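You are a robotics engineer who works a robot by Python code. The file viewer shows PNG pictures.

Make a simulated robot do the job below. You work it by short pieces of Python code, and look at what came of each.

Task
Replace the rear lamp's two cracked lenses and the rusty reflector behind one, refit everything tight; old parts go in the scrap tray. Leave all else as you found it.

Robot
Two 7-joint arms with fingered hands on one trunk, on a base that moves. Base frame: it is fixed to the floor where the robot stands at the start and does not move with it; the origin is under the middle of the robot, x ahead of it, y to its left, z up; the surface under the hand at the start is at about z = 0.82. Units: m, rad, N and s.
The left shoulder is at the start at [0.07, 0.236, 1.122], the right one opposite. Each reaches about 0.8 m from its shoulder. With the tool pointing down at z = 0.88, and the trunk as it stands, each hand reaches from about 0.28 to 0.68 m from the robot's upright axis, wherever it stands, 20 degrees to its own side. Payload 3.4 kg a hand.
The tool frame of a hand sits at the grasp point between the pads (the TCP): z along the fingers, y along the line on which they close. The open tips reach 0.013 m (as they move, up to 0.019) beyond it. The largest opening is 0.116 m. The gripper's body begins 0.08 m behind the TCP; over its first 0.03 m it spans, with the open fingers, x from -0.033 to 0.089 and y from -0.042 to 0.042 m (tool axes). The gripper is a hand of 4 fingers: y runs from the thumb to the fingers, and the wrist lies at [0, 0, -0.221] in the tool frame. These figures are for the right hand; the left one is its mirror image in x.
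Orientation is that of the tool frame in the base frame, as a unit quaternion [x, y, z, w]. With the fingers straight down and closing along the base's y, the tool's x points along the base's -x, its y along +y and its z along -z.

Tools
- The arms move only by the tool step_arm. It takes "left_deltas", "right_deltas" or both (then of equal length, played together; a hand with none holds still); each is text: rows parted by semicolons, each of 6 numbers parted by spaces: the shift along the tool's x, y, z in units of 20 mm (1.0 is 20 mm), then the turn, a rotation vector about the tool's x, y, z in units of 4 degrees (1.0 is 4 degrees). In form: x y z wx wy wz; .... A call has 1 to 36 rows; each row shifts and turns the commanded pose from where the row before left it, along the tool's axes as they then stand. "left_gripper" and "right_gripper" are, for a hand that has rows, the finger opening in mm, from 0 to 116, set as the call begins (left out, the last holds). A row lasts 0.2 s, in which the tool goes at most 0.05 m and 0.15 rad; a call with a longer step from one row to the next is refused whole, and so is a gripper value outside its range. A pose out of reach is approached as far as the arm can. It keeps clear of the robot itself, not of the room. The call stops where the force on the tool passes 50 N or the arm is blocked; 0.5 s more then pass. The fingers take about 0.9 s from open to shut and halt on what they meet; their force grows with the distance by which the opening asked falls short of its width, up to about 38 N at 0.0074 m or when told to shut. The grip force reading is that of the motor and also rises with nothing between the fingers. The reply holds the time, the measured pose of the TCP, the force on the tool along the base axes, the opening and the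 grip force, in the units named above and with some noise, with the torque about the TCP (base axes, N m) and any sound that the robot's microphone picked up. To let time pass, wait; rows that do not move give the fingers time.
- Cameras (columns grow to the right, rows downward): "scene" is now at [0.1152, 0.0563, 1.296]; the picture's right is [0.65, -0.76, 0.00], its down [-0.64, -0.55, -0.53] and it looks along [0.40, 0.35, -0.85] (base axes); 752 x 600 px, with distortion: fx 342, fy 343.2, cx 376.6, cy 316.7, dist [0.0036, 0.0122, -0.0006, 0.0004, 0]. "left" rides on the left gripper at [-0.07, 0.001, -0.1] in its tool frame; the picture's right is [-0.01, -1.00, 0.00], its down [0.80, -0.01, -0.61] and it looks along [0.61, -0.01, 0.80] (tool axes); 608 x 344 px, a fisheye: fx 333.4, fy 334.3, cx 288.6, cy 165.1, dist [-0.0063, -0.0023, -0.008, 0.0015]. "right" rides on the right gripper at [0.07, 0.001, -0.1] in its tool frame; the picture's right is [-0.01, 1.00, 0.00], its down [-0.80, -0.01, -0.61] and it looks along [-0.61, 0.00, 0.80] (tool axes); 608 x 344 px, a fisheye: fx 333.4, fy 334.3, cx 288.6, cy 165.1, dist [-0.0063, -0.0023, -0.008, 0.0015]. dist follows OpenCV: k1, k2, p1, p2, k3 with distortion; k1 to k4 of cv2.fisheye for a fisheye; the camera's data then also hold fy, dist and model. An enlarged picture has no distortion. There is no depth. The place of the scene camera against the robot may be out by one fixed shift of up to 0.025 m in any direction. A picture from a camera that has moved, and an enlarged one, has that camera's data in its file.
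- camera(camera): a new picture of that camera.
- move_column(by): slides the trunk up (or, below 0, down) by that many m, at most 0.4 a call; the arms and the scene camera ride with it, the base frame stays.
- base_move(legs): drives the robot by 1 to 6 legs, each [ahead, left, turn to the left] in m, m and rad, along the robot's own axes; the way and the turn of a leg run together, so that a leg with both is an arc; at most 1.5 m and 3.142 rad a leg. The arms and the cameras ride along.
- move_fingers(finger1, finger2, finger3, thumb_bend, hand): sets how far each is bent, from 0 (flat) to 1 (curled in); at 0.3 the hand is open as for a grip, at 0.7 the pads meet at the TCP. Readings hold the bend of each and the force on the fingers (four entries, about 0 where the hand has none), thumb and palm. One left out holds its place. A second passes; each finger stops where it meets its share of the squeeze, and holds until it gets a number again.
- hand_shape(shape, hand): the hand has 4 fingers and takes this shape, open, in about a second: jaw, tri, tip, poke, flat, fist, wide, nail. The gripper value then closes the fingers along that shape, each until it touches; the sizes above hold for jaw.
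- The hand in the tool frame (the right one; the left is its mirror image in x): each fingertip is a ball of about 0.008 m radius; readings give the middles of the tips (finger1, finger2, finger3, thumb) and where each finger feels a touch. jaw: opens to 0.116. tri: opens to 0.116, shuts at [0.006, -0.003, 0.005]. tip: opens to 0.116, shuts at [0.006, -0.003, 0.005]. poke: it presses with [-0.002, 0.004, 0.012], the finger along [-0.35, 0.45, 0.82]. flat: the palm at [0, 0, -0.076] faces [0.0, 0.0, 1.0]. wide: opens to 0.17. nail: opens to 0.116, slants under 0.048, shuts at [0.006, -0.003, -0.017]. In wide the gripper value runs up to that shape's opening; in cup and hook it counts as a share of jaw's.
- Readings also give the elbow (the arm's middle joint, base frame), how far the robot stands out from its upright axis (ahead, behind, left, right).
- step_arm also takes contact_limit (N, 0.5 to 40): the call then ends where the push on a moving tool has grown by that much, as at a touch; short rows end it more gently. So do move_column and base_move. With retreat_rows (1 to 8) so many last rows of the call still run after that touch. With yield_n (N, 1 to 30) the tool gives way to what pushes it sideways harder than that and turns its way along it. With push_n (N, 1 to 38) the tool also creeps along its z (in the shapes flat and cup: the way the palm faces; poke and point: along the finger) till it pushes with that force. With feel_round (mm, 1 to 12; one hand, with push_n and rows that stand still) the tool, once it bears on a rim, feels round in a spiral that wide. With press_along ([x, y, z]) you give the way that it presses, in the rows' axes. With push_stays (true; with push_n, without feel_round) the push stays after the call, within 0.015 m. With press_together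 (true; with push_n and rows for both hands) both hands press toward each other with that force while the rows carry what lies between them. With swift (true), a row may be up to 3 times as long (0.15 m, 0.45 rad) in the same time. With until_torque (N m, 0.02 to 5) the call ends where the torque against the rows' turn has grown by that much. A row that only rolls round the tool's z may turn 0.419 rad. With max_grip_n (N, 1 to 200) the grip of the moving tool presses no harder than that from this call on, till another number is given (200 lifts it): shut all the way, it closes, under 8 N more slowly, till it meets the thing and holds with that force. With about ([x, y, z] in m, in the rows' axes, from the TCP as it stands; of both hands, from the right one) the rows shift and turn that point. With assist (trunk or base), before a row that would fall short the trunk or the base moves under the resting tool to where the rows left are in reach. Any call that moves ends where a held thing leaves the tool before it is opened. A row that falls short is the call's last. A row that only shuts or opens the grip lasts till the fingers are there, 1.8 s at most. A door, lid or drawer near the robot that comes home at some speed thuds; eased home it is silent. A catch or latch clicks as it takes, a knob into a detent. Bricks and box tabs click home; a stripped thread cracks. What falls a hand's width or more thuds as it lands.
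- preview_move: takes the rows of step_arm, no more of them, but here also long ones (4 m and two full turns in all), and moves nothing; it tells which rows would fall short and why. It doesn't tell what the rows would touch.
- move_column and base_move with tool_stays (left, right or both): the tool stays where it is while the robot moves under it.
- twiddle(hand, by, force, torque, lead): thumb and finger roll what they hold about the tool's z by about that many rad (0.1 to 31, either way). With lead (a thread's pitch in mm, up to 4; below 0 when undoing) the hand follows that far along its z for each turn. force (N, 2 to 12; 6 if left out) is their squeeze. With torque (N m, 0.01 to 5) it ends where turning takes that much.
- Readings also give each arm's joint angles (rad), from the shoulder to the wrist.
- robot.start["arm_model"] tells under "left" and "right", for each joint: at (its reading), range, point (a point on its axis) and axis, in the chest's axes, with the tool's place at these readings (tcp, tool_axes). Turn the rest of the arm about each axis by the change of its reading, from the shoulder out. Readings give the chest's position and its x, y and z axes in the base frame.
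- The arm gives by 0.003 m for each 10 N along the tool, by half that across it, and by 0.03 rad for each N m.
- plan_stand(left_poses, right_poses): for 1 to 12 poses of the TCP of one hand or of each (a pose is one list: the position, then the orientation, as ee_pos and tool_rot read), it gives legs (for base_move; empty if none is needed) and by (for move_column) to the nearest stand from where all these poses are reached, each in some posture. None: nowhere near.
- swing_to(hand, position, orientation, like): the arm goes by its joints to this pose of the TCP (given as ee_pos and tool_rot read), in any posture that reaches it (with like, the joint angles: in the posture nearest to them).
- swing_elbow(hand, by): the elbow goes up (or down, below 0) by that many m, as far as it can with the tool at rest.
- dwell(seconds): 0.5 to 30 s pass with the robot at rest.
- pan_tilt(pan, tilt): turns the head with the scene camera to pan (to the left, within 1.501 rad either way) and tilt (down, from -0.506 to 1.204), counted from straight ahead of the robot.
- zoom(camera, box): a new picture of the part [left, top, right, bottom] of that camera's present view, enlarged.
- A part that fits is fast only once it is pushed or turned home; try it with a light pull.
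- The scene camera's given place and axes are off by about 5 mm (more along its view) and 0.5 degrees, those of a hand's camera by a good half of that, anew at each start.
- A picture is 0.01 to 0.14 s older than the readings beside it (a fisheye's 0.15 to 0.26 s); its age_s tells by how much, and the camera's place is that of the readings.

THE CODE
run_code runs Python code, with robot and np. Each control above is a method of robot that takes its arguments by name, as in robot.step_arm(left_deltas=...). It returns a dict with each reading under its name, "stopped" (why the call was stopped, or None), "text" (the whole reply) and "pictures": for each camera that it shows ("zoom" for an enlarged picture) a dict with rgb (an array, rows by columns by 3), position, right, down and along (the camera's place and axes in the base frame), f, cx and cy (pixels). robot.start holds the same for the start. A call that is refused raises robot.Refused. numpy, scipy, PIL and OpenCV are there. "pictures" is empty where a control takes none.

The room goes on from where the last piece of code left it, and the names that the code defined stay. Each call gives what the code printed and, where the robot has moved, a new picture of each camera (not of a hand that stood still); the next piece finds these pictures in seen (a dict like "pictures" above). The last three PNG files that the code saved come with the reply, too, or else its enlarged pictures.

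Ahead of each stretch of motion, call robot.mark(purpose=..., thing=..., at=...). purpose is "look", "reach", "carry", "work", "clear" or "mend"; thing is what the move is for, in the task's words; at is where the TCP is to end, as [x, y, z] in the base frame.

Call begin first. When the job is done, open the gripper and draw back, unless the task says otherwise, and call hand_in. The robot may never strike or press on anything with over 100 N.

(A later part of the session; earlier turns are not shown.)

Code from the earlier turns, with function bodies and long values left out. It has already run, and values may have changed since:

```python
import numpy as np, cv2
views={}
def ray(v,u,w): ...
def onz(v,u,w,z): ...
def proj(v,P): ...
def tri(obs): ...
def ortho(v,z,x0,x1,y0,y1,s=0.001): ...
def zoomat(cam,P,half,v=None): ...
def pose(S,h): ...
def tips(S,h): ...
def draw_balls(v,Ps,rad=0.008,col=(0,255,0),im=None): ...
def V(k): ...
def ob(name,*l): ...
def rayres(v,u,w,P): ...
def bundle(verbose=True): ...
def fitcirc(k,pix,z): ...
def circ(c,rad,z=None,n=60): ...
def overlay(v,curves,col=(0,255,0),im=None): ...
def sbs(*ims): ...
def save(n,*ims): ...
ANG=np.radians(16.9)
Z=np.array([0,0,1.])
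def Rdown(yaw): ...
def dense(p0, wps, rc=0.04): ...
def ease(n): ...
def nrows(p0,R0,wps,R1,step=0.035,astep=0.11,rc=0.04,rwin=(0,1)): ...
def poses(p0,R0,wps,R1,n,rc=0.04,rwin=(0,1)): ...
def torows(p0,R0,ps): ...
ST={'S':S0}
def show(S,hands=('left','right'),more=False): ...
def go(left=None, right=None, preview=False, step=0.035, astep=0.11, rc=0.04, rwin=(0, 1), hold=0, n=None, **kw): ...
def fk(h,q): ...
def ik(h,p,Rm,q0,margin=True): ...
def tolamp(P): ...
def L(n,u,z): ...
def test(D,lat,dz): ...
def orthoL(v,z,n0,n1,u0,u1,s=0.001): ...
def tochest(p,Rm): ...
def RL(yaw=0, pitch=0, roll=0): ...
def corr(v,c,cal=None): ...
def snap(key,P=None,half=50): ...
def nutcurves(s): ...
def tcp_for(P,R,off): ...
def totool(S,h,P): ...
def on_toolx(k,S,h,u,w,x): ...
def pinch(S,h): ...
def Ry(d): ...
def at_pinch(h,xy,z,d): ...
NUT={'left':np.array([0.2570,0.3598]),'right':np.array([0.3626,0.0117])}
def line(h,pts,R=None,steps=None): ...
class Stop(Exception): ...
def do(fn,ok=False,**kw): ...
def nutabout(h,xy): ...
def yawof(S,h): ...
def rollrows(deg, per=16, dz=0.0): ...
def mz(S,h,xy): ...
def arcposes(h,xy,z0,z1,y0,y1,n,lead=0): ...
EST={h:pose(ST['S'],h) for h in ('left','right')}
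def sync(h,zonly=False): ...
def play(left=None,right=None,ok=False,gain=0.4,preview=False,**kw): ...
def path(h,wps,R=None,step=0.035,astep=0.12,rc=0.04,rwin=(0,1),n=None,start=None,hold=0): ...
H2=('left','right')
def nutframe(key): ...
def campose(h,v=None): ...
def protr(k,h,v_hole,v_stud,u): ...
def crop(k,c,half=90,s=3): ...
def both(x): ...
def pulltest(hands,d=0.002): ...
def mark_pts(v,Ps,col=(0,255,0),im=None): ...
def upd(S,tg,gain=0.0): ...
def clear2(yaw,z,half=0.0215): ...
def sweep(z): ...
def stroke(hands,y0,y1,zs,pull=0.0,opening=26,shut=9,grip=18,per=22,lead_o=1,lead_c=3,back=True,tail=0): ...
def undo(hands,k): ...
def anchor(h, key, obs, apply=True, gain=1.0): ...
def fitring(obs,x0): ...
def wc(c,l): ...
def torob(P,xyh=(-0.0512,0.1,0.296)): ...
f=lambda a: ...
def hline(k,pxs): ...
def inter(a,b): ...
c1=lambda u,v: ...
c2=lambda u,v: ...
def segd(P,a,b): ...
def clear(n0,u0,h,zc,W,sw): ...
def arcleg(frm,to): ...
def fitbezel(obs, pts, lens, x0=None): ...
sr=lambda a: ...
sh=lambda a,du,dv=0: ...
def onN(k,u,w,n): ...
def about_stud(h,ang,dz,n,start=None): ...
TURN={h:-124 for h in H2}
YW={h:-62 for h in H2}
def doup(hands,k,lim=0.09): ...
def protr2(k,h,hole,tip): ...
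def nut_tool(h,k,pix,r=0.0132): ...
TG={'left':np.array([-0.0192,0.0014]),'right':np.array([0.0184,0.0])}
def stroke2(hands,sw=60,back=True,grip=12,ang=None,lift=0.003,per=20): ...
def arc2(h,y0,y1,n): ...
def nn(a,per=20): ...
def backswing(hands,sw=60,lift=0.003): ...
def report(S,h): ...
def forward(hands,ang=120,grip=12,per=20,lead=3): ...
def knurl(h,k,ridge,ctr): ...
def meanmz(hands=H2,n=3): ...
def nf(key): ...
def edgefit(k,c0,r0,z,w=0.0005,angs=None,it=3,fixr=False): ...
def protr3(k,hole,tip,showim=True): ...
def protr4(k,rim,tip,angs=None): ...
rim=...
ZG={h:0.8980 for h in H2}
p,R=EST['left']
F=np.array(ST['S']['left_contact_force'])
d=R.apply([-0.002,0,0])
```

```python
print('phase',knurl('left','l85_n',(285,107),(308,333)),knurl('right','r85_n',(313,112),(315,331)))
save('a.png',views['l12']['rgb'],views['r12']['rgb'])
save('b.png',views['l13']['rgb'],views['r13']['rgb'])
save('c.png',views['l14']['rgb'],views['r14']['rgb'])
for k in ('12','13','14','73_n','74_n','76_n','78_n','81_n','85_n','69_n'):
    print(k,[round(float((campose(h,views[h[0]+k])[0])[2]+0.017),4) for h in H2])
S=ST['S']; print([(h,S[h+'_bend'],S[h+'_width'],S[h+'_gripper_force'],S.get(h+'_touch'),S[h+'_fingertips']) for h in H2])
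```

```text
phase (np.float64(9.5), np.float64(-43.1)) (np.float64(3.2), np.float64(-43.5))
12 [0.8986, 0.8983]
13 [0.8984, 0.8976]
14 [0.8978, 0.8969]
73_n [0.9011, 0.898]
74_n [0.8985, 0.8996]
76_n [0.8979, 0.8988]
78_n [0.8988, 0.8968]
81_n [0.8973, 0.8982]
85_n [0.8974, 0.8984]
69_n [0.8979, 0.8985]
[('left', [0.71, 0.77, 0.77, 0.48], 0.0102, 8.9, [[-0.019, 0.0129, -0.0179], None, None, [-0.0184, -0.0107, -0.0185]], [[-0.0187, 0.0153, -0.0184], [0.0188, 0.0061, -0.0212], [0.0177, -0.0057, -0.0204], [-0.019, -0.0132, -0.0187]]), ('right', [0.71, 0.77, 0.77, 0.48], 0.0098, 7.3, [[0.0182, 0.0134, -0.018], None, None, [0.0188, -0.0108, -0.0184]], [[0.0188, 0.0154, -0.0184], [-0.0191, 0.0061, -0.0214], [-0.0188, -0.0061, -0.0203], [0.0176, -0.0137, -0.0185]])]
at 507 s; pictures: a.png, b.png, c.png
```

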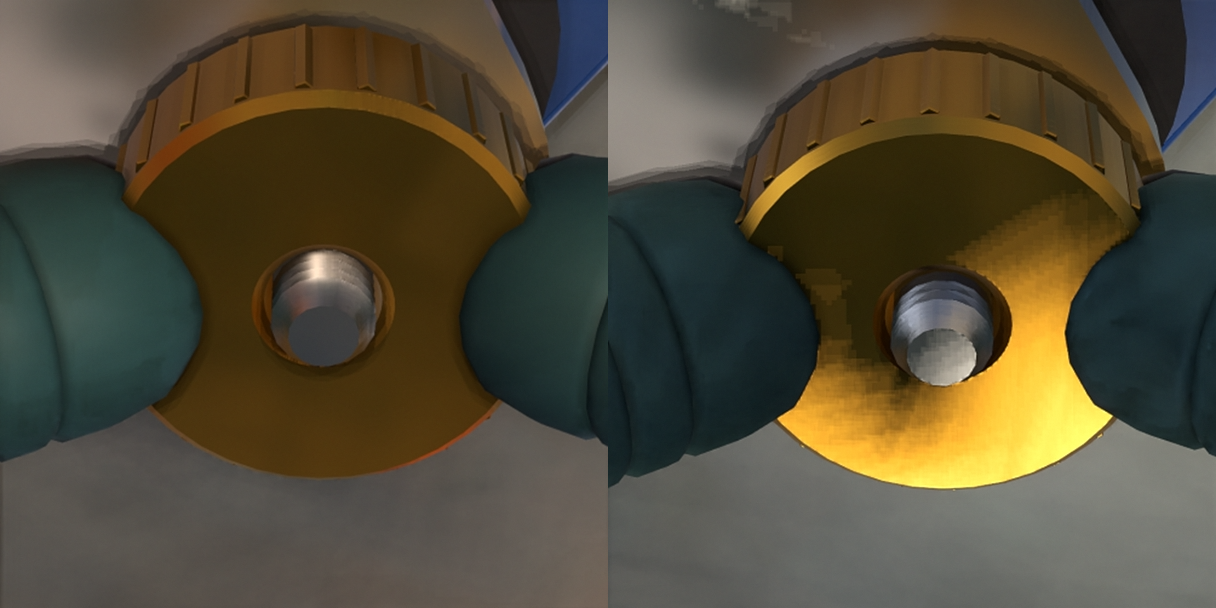

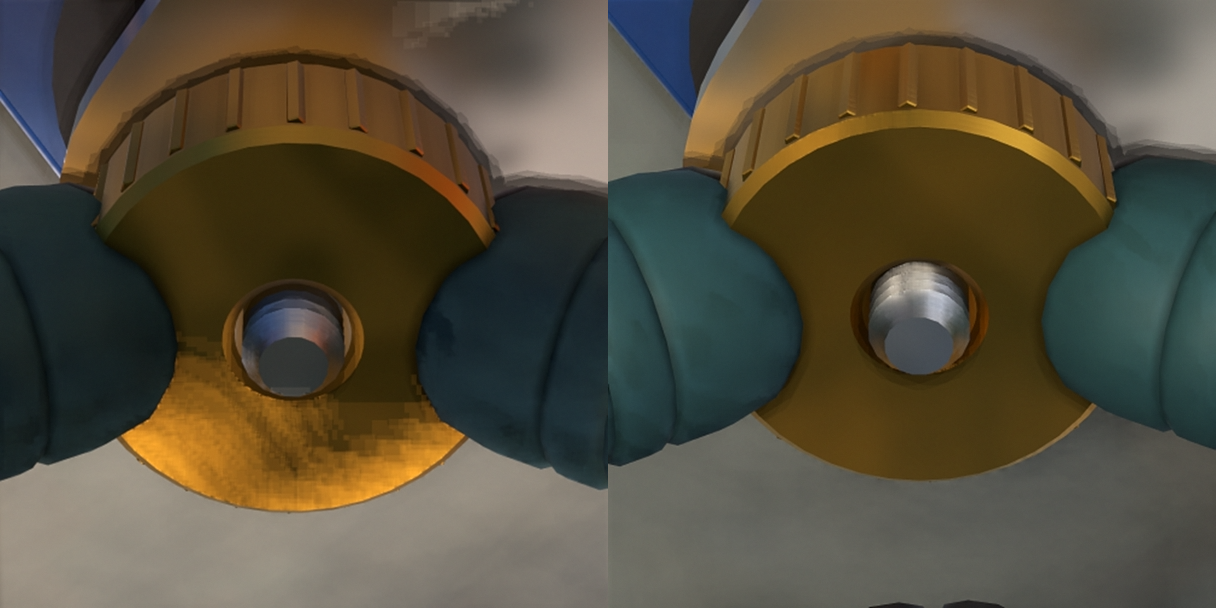

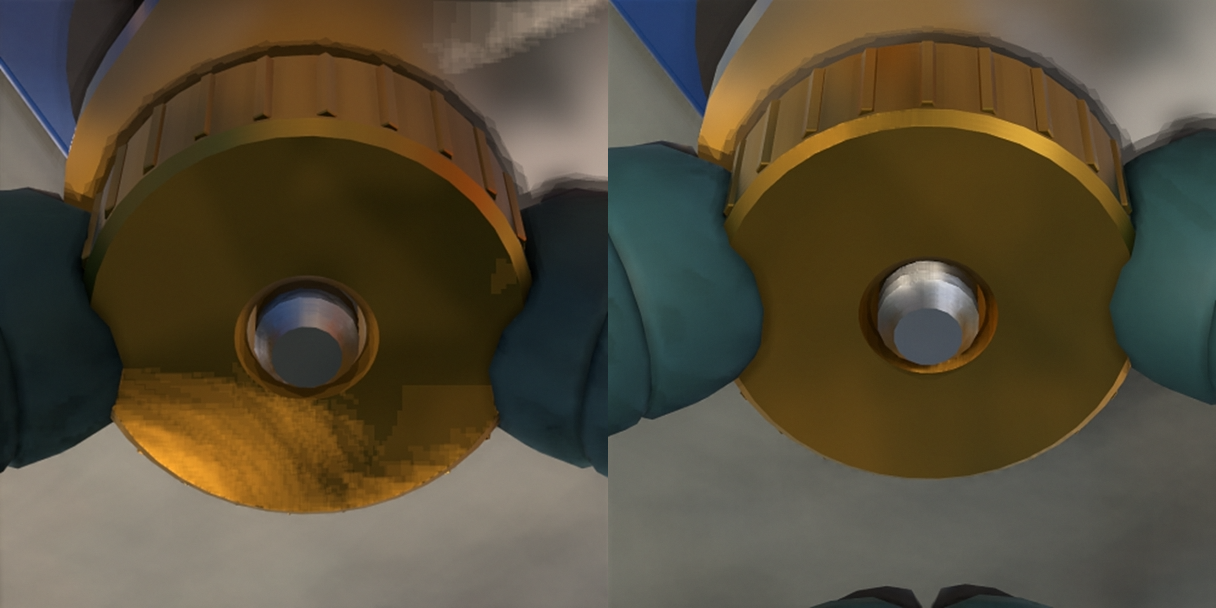

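```python
def forward2(hands,ang,grip,per=7,lead=3,shut=0):
    n=nn(ang,per); ps={h:[arc2(h,YW[h],YW[h],2)[0]]*lead+arc2(h,YW[h],YW[h]-ang,n) for h in hands}
    S=play(**ps,**{h+'_gripper':shut for h in hands},max_grip_n=grip,gain=0.0)
    for h in hands: YW[h]-=ang; TURN[h]-=ang; report(S,h)
    return S
for h in H2:
    F=np.array(ST['S'][h+'_contact_force']); EST[h]=(EST[h][0]-np.r_[F[:2]*0.0001,0],EST[h][1])
S=forward2(H2,12,17)
save('a.png',*nf('86_n'))
```

```text
509.5 left turn -1585.1975716591387 pinch [-0.0009  0.1817  0.8984] F [-0.1  0.6  5.6] mz 0.277 ff 0.0 0.0 sep 0.0285 None
509.5 right turn -1585.1962403110197 pinch [-0.0093 -0.1917  0.8987] F [-26.6 -34.5  -0.3] mz -0.163 ff 0.0 0.0 sep 0.0086 None
at 510 s; pictures: scene, right, left, a.png
```

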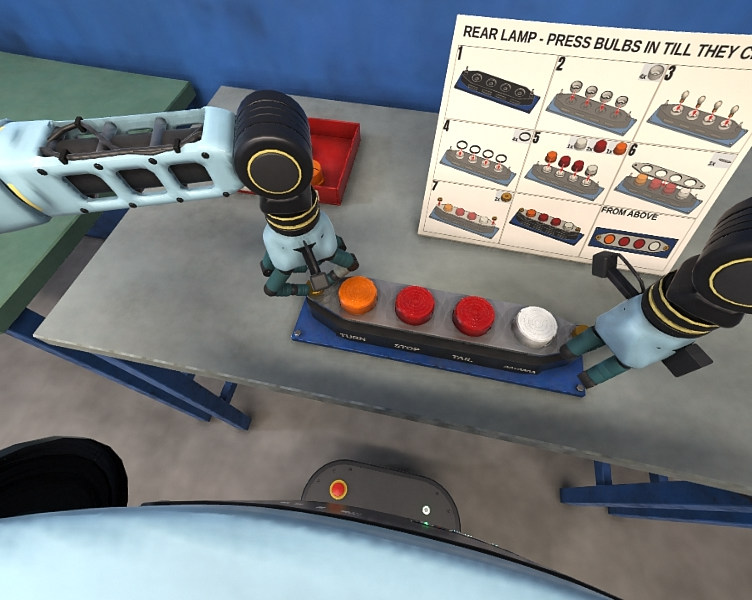

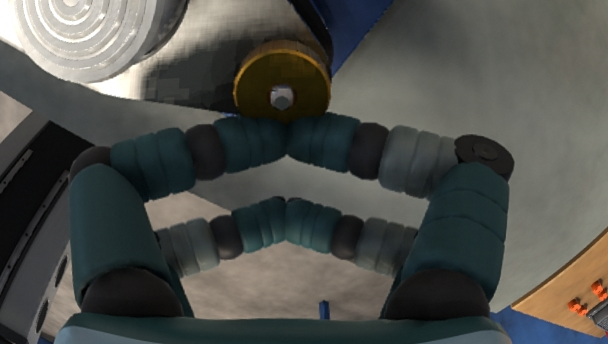

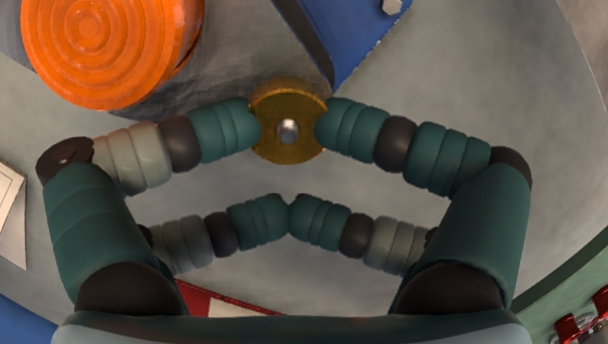

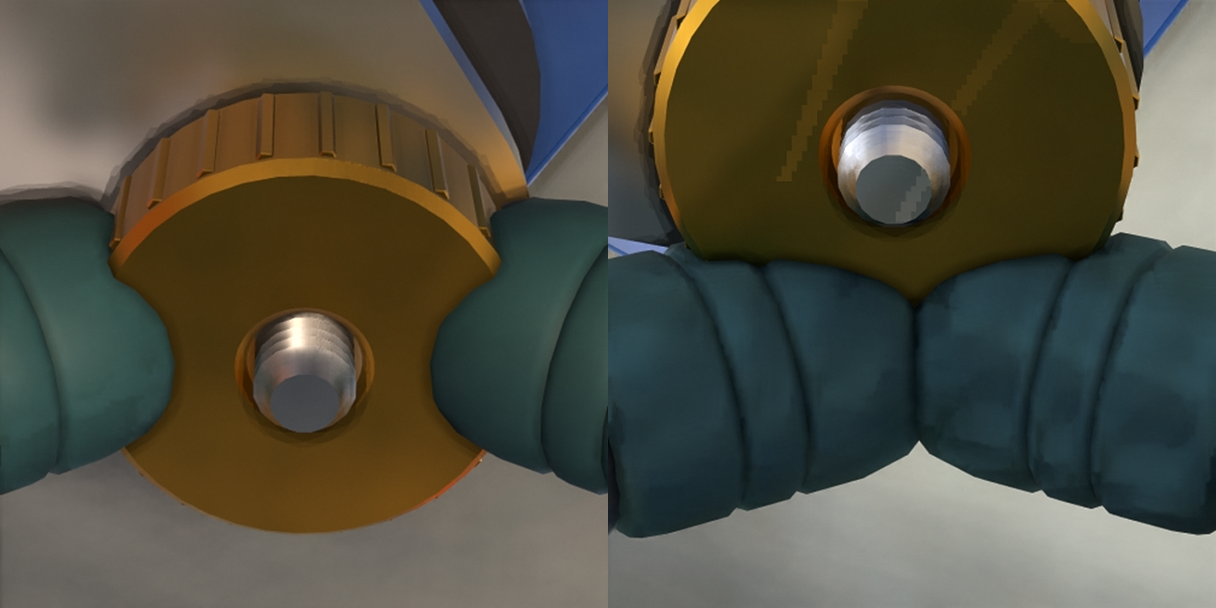

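```python
print('phase L',knurl('left','l86_n',(326,154),(305,370)))
robot.mark(purpose='mend',thing='open the right fingers that slid off the thumb nut',at=(EST['right'][0]+Z*0.004).round(4).tolist())
ps={h:[(EST[h][0]+Z*d,EST[h][1]) for d in (0.001,0.002,0.003,0.003,0.003)] for h in H2}
S=play(**ps,left_gripper=33,right_gripper=33,gain=0,ok=True); show(S,more=True)
for h in H2: print(h,tolamp(pinch(S,h)))
save('a.png',*nf('87_n'))
```

```text
phase L (np.float64(2.2), np.float64(-55.1))
t 512.2 stopped: None
left p [0.2688 0.3777 0.8825] yaw -38.4 z [0.006 0.016] F [0.6, -1.3, 0.4] M [-0.01, -0.03, -0.03] w 0.0322 g 0.1 ff [0.0, 0.1, 0.0, 0.1, 0.1, 0.0]
  tips [[-0.0196, 0.0252, -0.0167], [0.0183, 0.0243, -0.0172], [0.0189, -0.0237, -0.0171], [-0.0192, -0.0248, -0.0176]] q [1.407, 0.913, -1.473, 2.145, 1.456, -1.607, 0.25] elbow [0.0597, 0.5998, 1.0977]
right p [ 0.3478 -0.0052  0.884 ] yaw -38.7 z [ 0.003 -0.001] F [0.1, -0.9, -0.3] M [0.0, 0.0, 0.01] w 0.0335 g 0.2 ff [0.0, 0.1, 0.0, 0.0, 0.1, 0.0]
  tips [[0.0188, 0.0246, -0.0177], [-0.019, 0.0237, -0.0169], [-0.0198, -0.025, -0.0173], [0.0181, -0.0242, -0.0172]] q [1.084, 1.201, -1.134, 2.334, 1.431, -1.674, 2.072] elbow [0.2661, -0.2965, 1.0752]
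  * left_mean force [-0.13, -0.71, 1.4]
  * right_mean force [-1.39, -5.13, 1.05]
  * left joints allow a turn about the tool's z of [3.142, -2.793]
  * right joints allow a turn about the tool's z of [0.873, -5.061]
  * stops so far 3, the hardest at 65 N
left [0.0016 0.1845 0.8993]
right [-0.0028 -0.1831  0.9015]
at 512 s; pictures: scene, right, left, a.png
```

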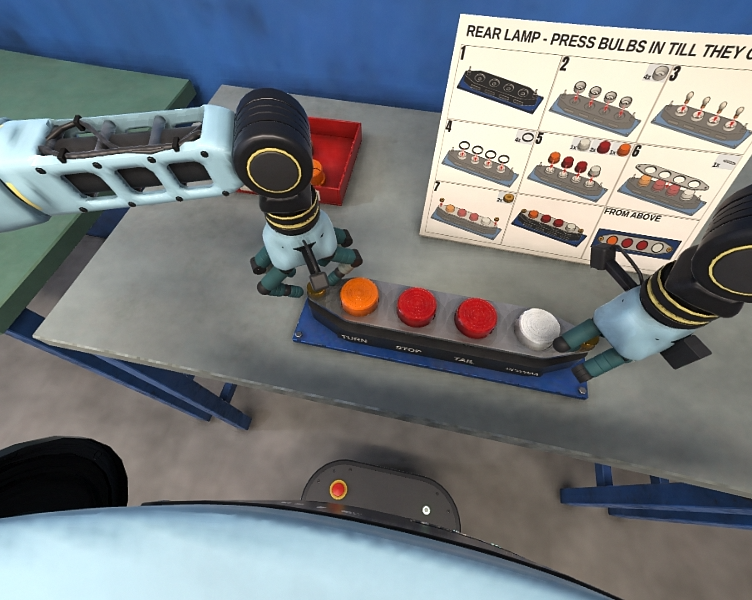

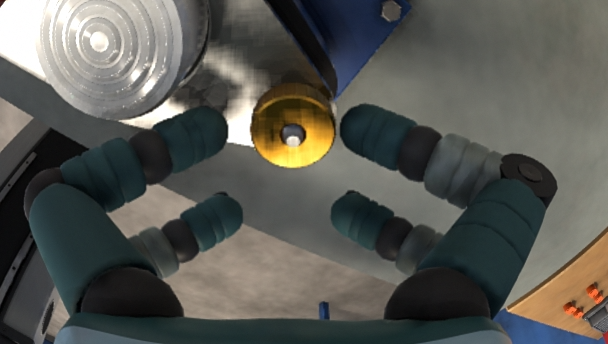

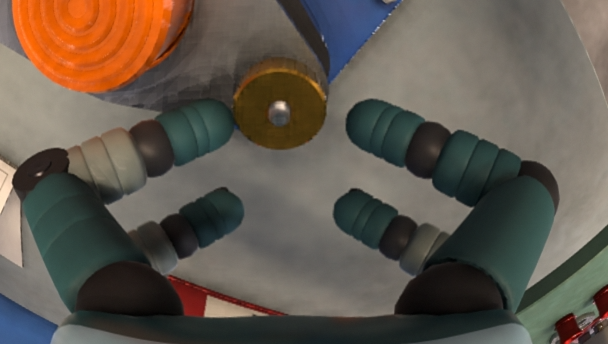

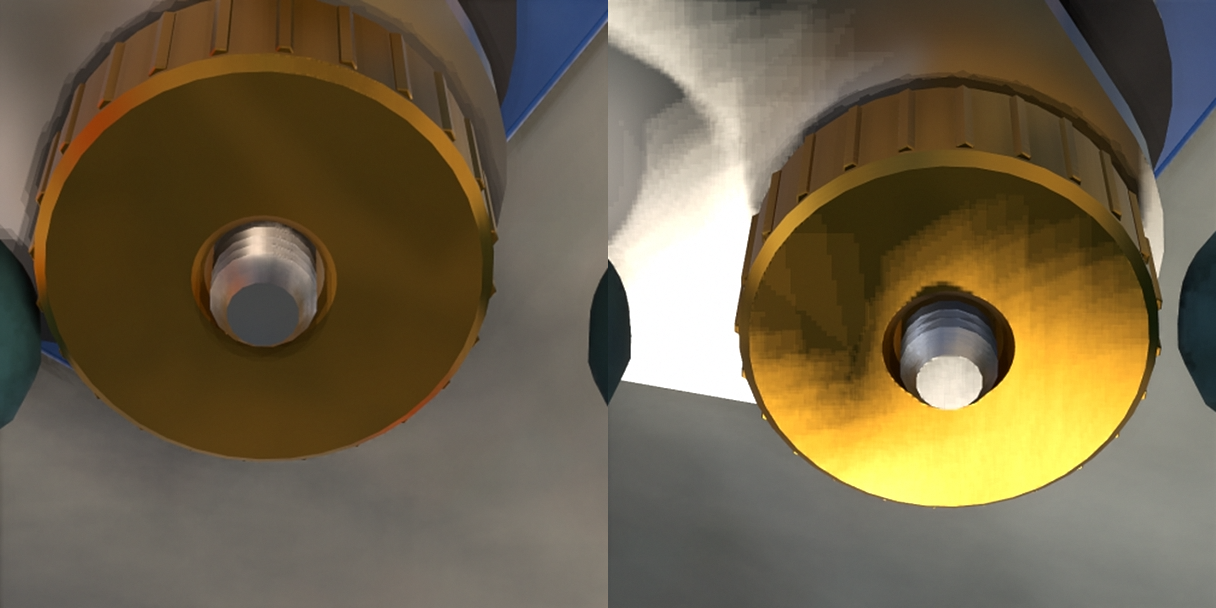

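```python
def phase_fit(k,rim,ridges):
    v=V(k); z=0.8985; c0,r0,_=fitcirc(k,rim,z); ch,rh,_=edgefit(k,c0,r0,z,w=0.0003)
    a=[]
    for u,w in ridges:
        P=onz(v,u,w,z-0.0003); a.append(np.arctan2(P[1]-ch[1],P[0]-ch[0]))
    return round(float(np.degrees(np.angle(np.mean(np.exp(24j*np.array(a)))))/24%15),1)
rl=[(34,265),(494,265),(264,460),(266,54),(105,122),(425,122),(112,412),(415,412)]
rr=[(131,330),(550,330),(340,507),(340,149),(195,210),(487,210),(205,468),(478,468)]
print('now',phase_fit('l87_n',rl,[(221,51),(284,49),(346,62),(160,70)]),phase_fit('r87_n',rr,[(298,148),(357,145),(414,155),(243,166)]))
print('orig',phase_fit('r11',[(94,290),(524,290),(308,463),(310,93)],[(250,96),(311,90),(371,100),(195,117)]),
 phase_fit('l4_nut',[(178,305),(425,305),(300,414),(302,184)],[(271,186),(302,182),(334,187)]),phase_fit('r4_nut',[(193,298),(435,298),(314,407),(313,184)],[(281,186),(312,182),(343,186)]))
_=protr4('l87_n',rl,(262,315)); _=protr4('r87_n',rr,(341,382))
print(np.degrees(ANG)%15)
```

```text
now 1.7 1.8
orig 2.5 2.0 1.7
l87_n tip over rim 4.84 rh 13.04 rt 2.16 side -0.03 tan 0.55
r87_n tip over rim 4.70 rh 13.23 rt 2.16 side 0.03 tan 0.62
1.8999999999999986
at 512 s; pictures: none, as the robot has not moved
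```

```python
fin={'left':L(-0.04,0.33,1.0),'right':L(-0.04,-0.33,1.0)}
robot.mark(purpose='clear',thing='both thumb nuts',at=fin['right'].round(4).tolist())
ps={h:[(EST[h][0]+Z*d,EST[h][1]) for d in (0.005,0.015,0.03,0.05)] for h in H2}
S=play(**ps)
ps={h:path(h,[EST[h][0]+Z*0.035,fin[h]],Ry(-20 if h=='left' else -10),step=0.035,rc=0.03,rwin=(0.15,1)) for h in H2}
assert play(**ps,preview=True)
S=play(**ps,left_gripper=90,right_gripper=90); show(S)
a=snap('s90_l',L(0,0.12,0.885),75); b=snap('s90_r',L(0,-0.12,0.885),75)
save('a.png',a['rgb'],b['rgb'])
c=snap('s90',L(0,0,0.87),165); d=snap('s90_t',L(0.29,0.36,0.84),85)
save('b.png',c['rgb'],d['rgb'])
save('c.png',snap('s91')['rgb'],views['s7']['rgb'])
```

```text
11 every row is in reach
t 516.9 stopped: None
left p [0.1748 0.4885 0.9994] yaw -3.3 z [-0.001  0.013] F [-0.3, -0.9, 0.0] M [0.02, 0.03, 0.0] w 0.0883 g 0.0 ff [0.0, 0.1, 0.0, 0.1, 0.1, 0.1]
right p [ 0.3656 -0.1437  0.9999] yaw 7.0 z [-0.001  0.001] F [-0.3, -0.1, 0.1] M [0.01, 0.01, -0.01] w 0.0894 g 0.0 ff [0.0, 0.0, 0.0, 0.0, 0.0, 0.0]
  * left joints allow a turn about the tool's z of [3.491, -2.443]
  * right joints allow a turn about the tool's z of [2.094, -3.665]
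  * stops so far 3, the hardest at 65 N
at 517 s; pictures: scene, right, left, a.png, b.png, c.png
```

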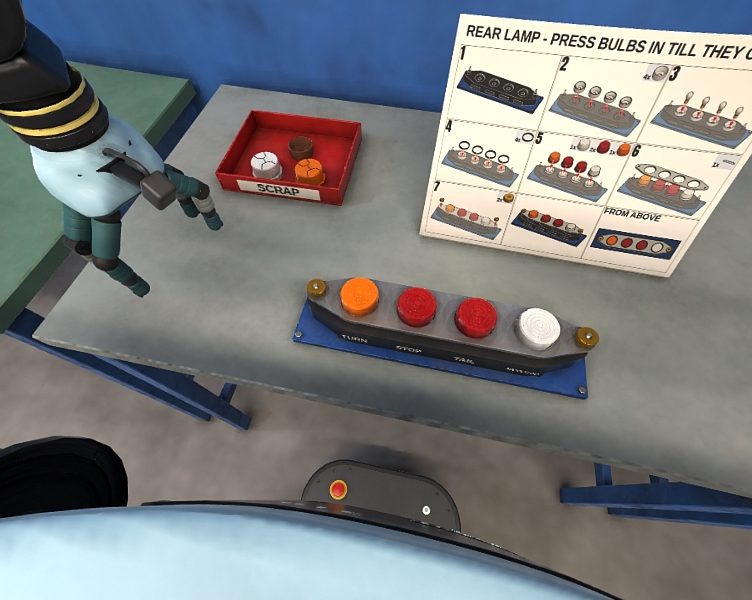

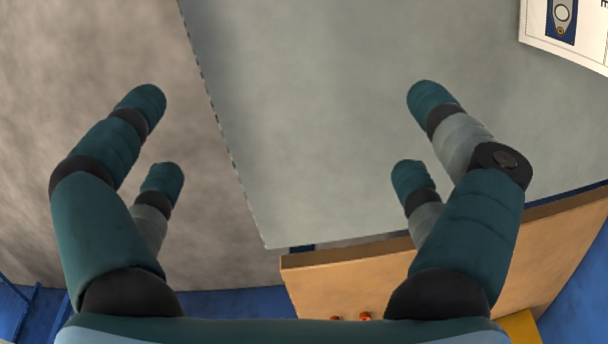

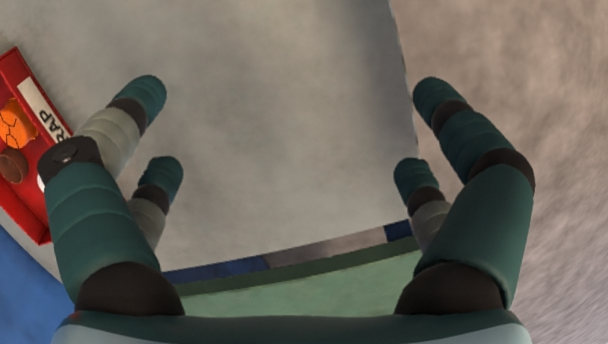

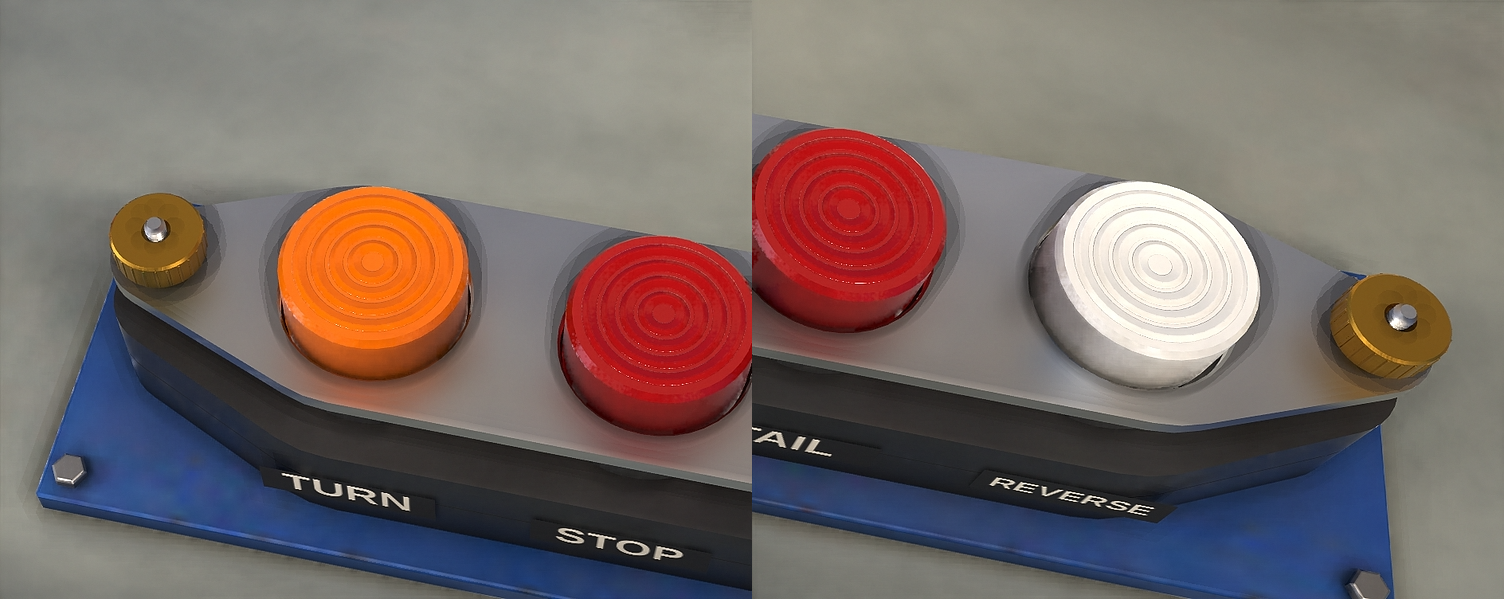

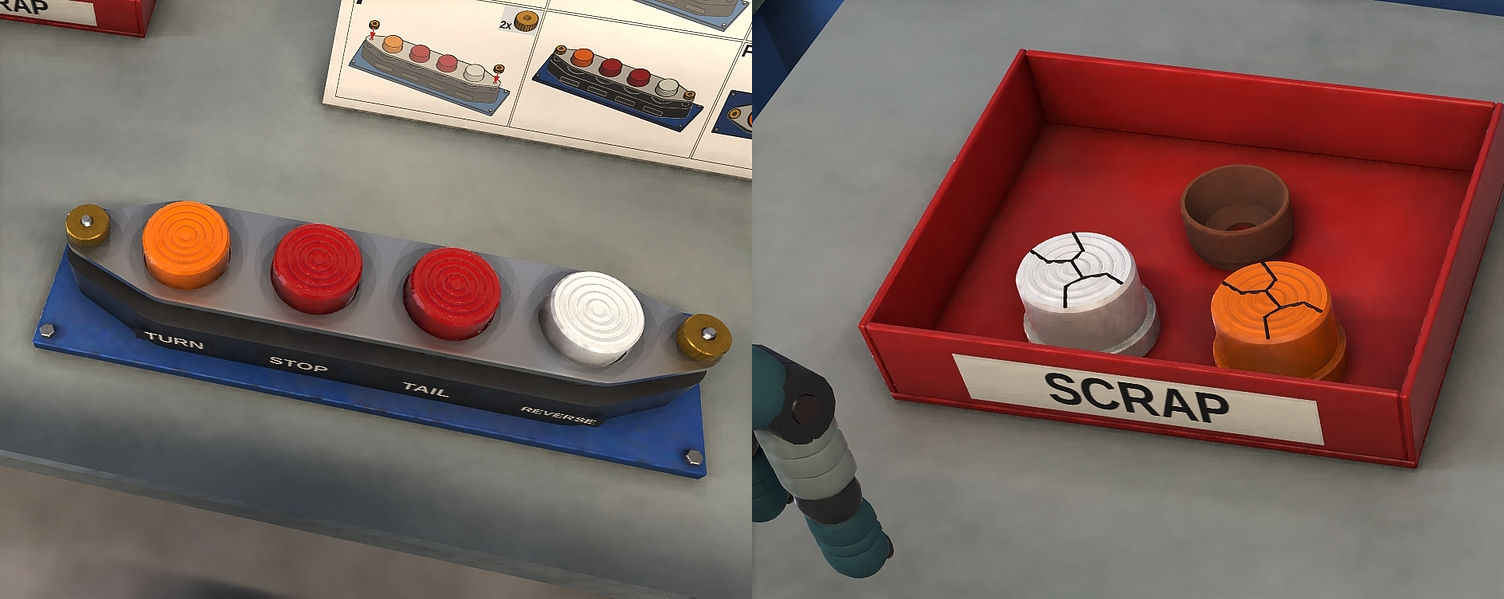

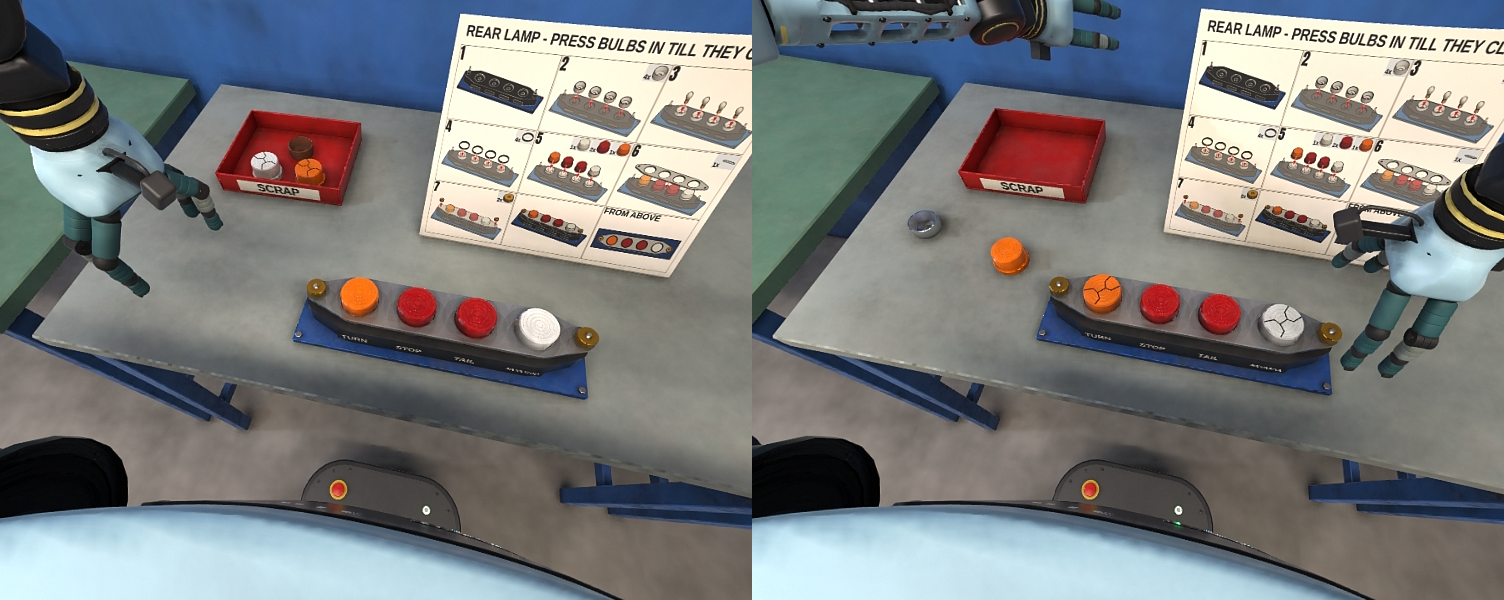

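Request:
hand_in()

```text
Handed in.
```

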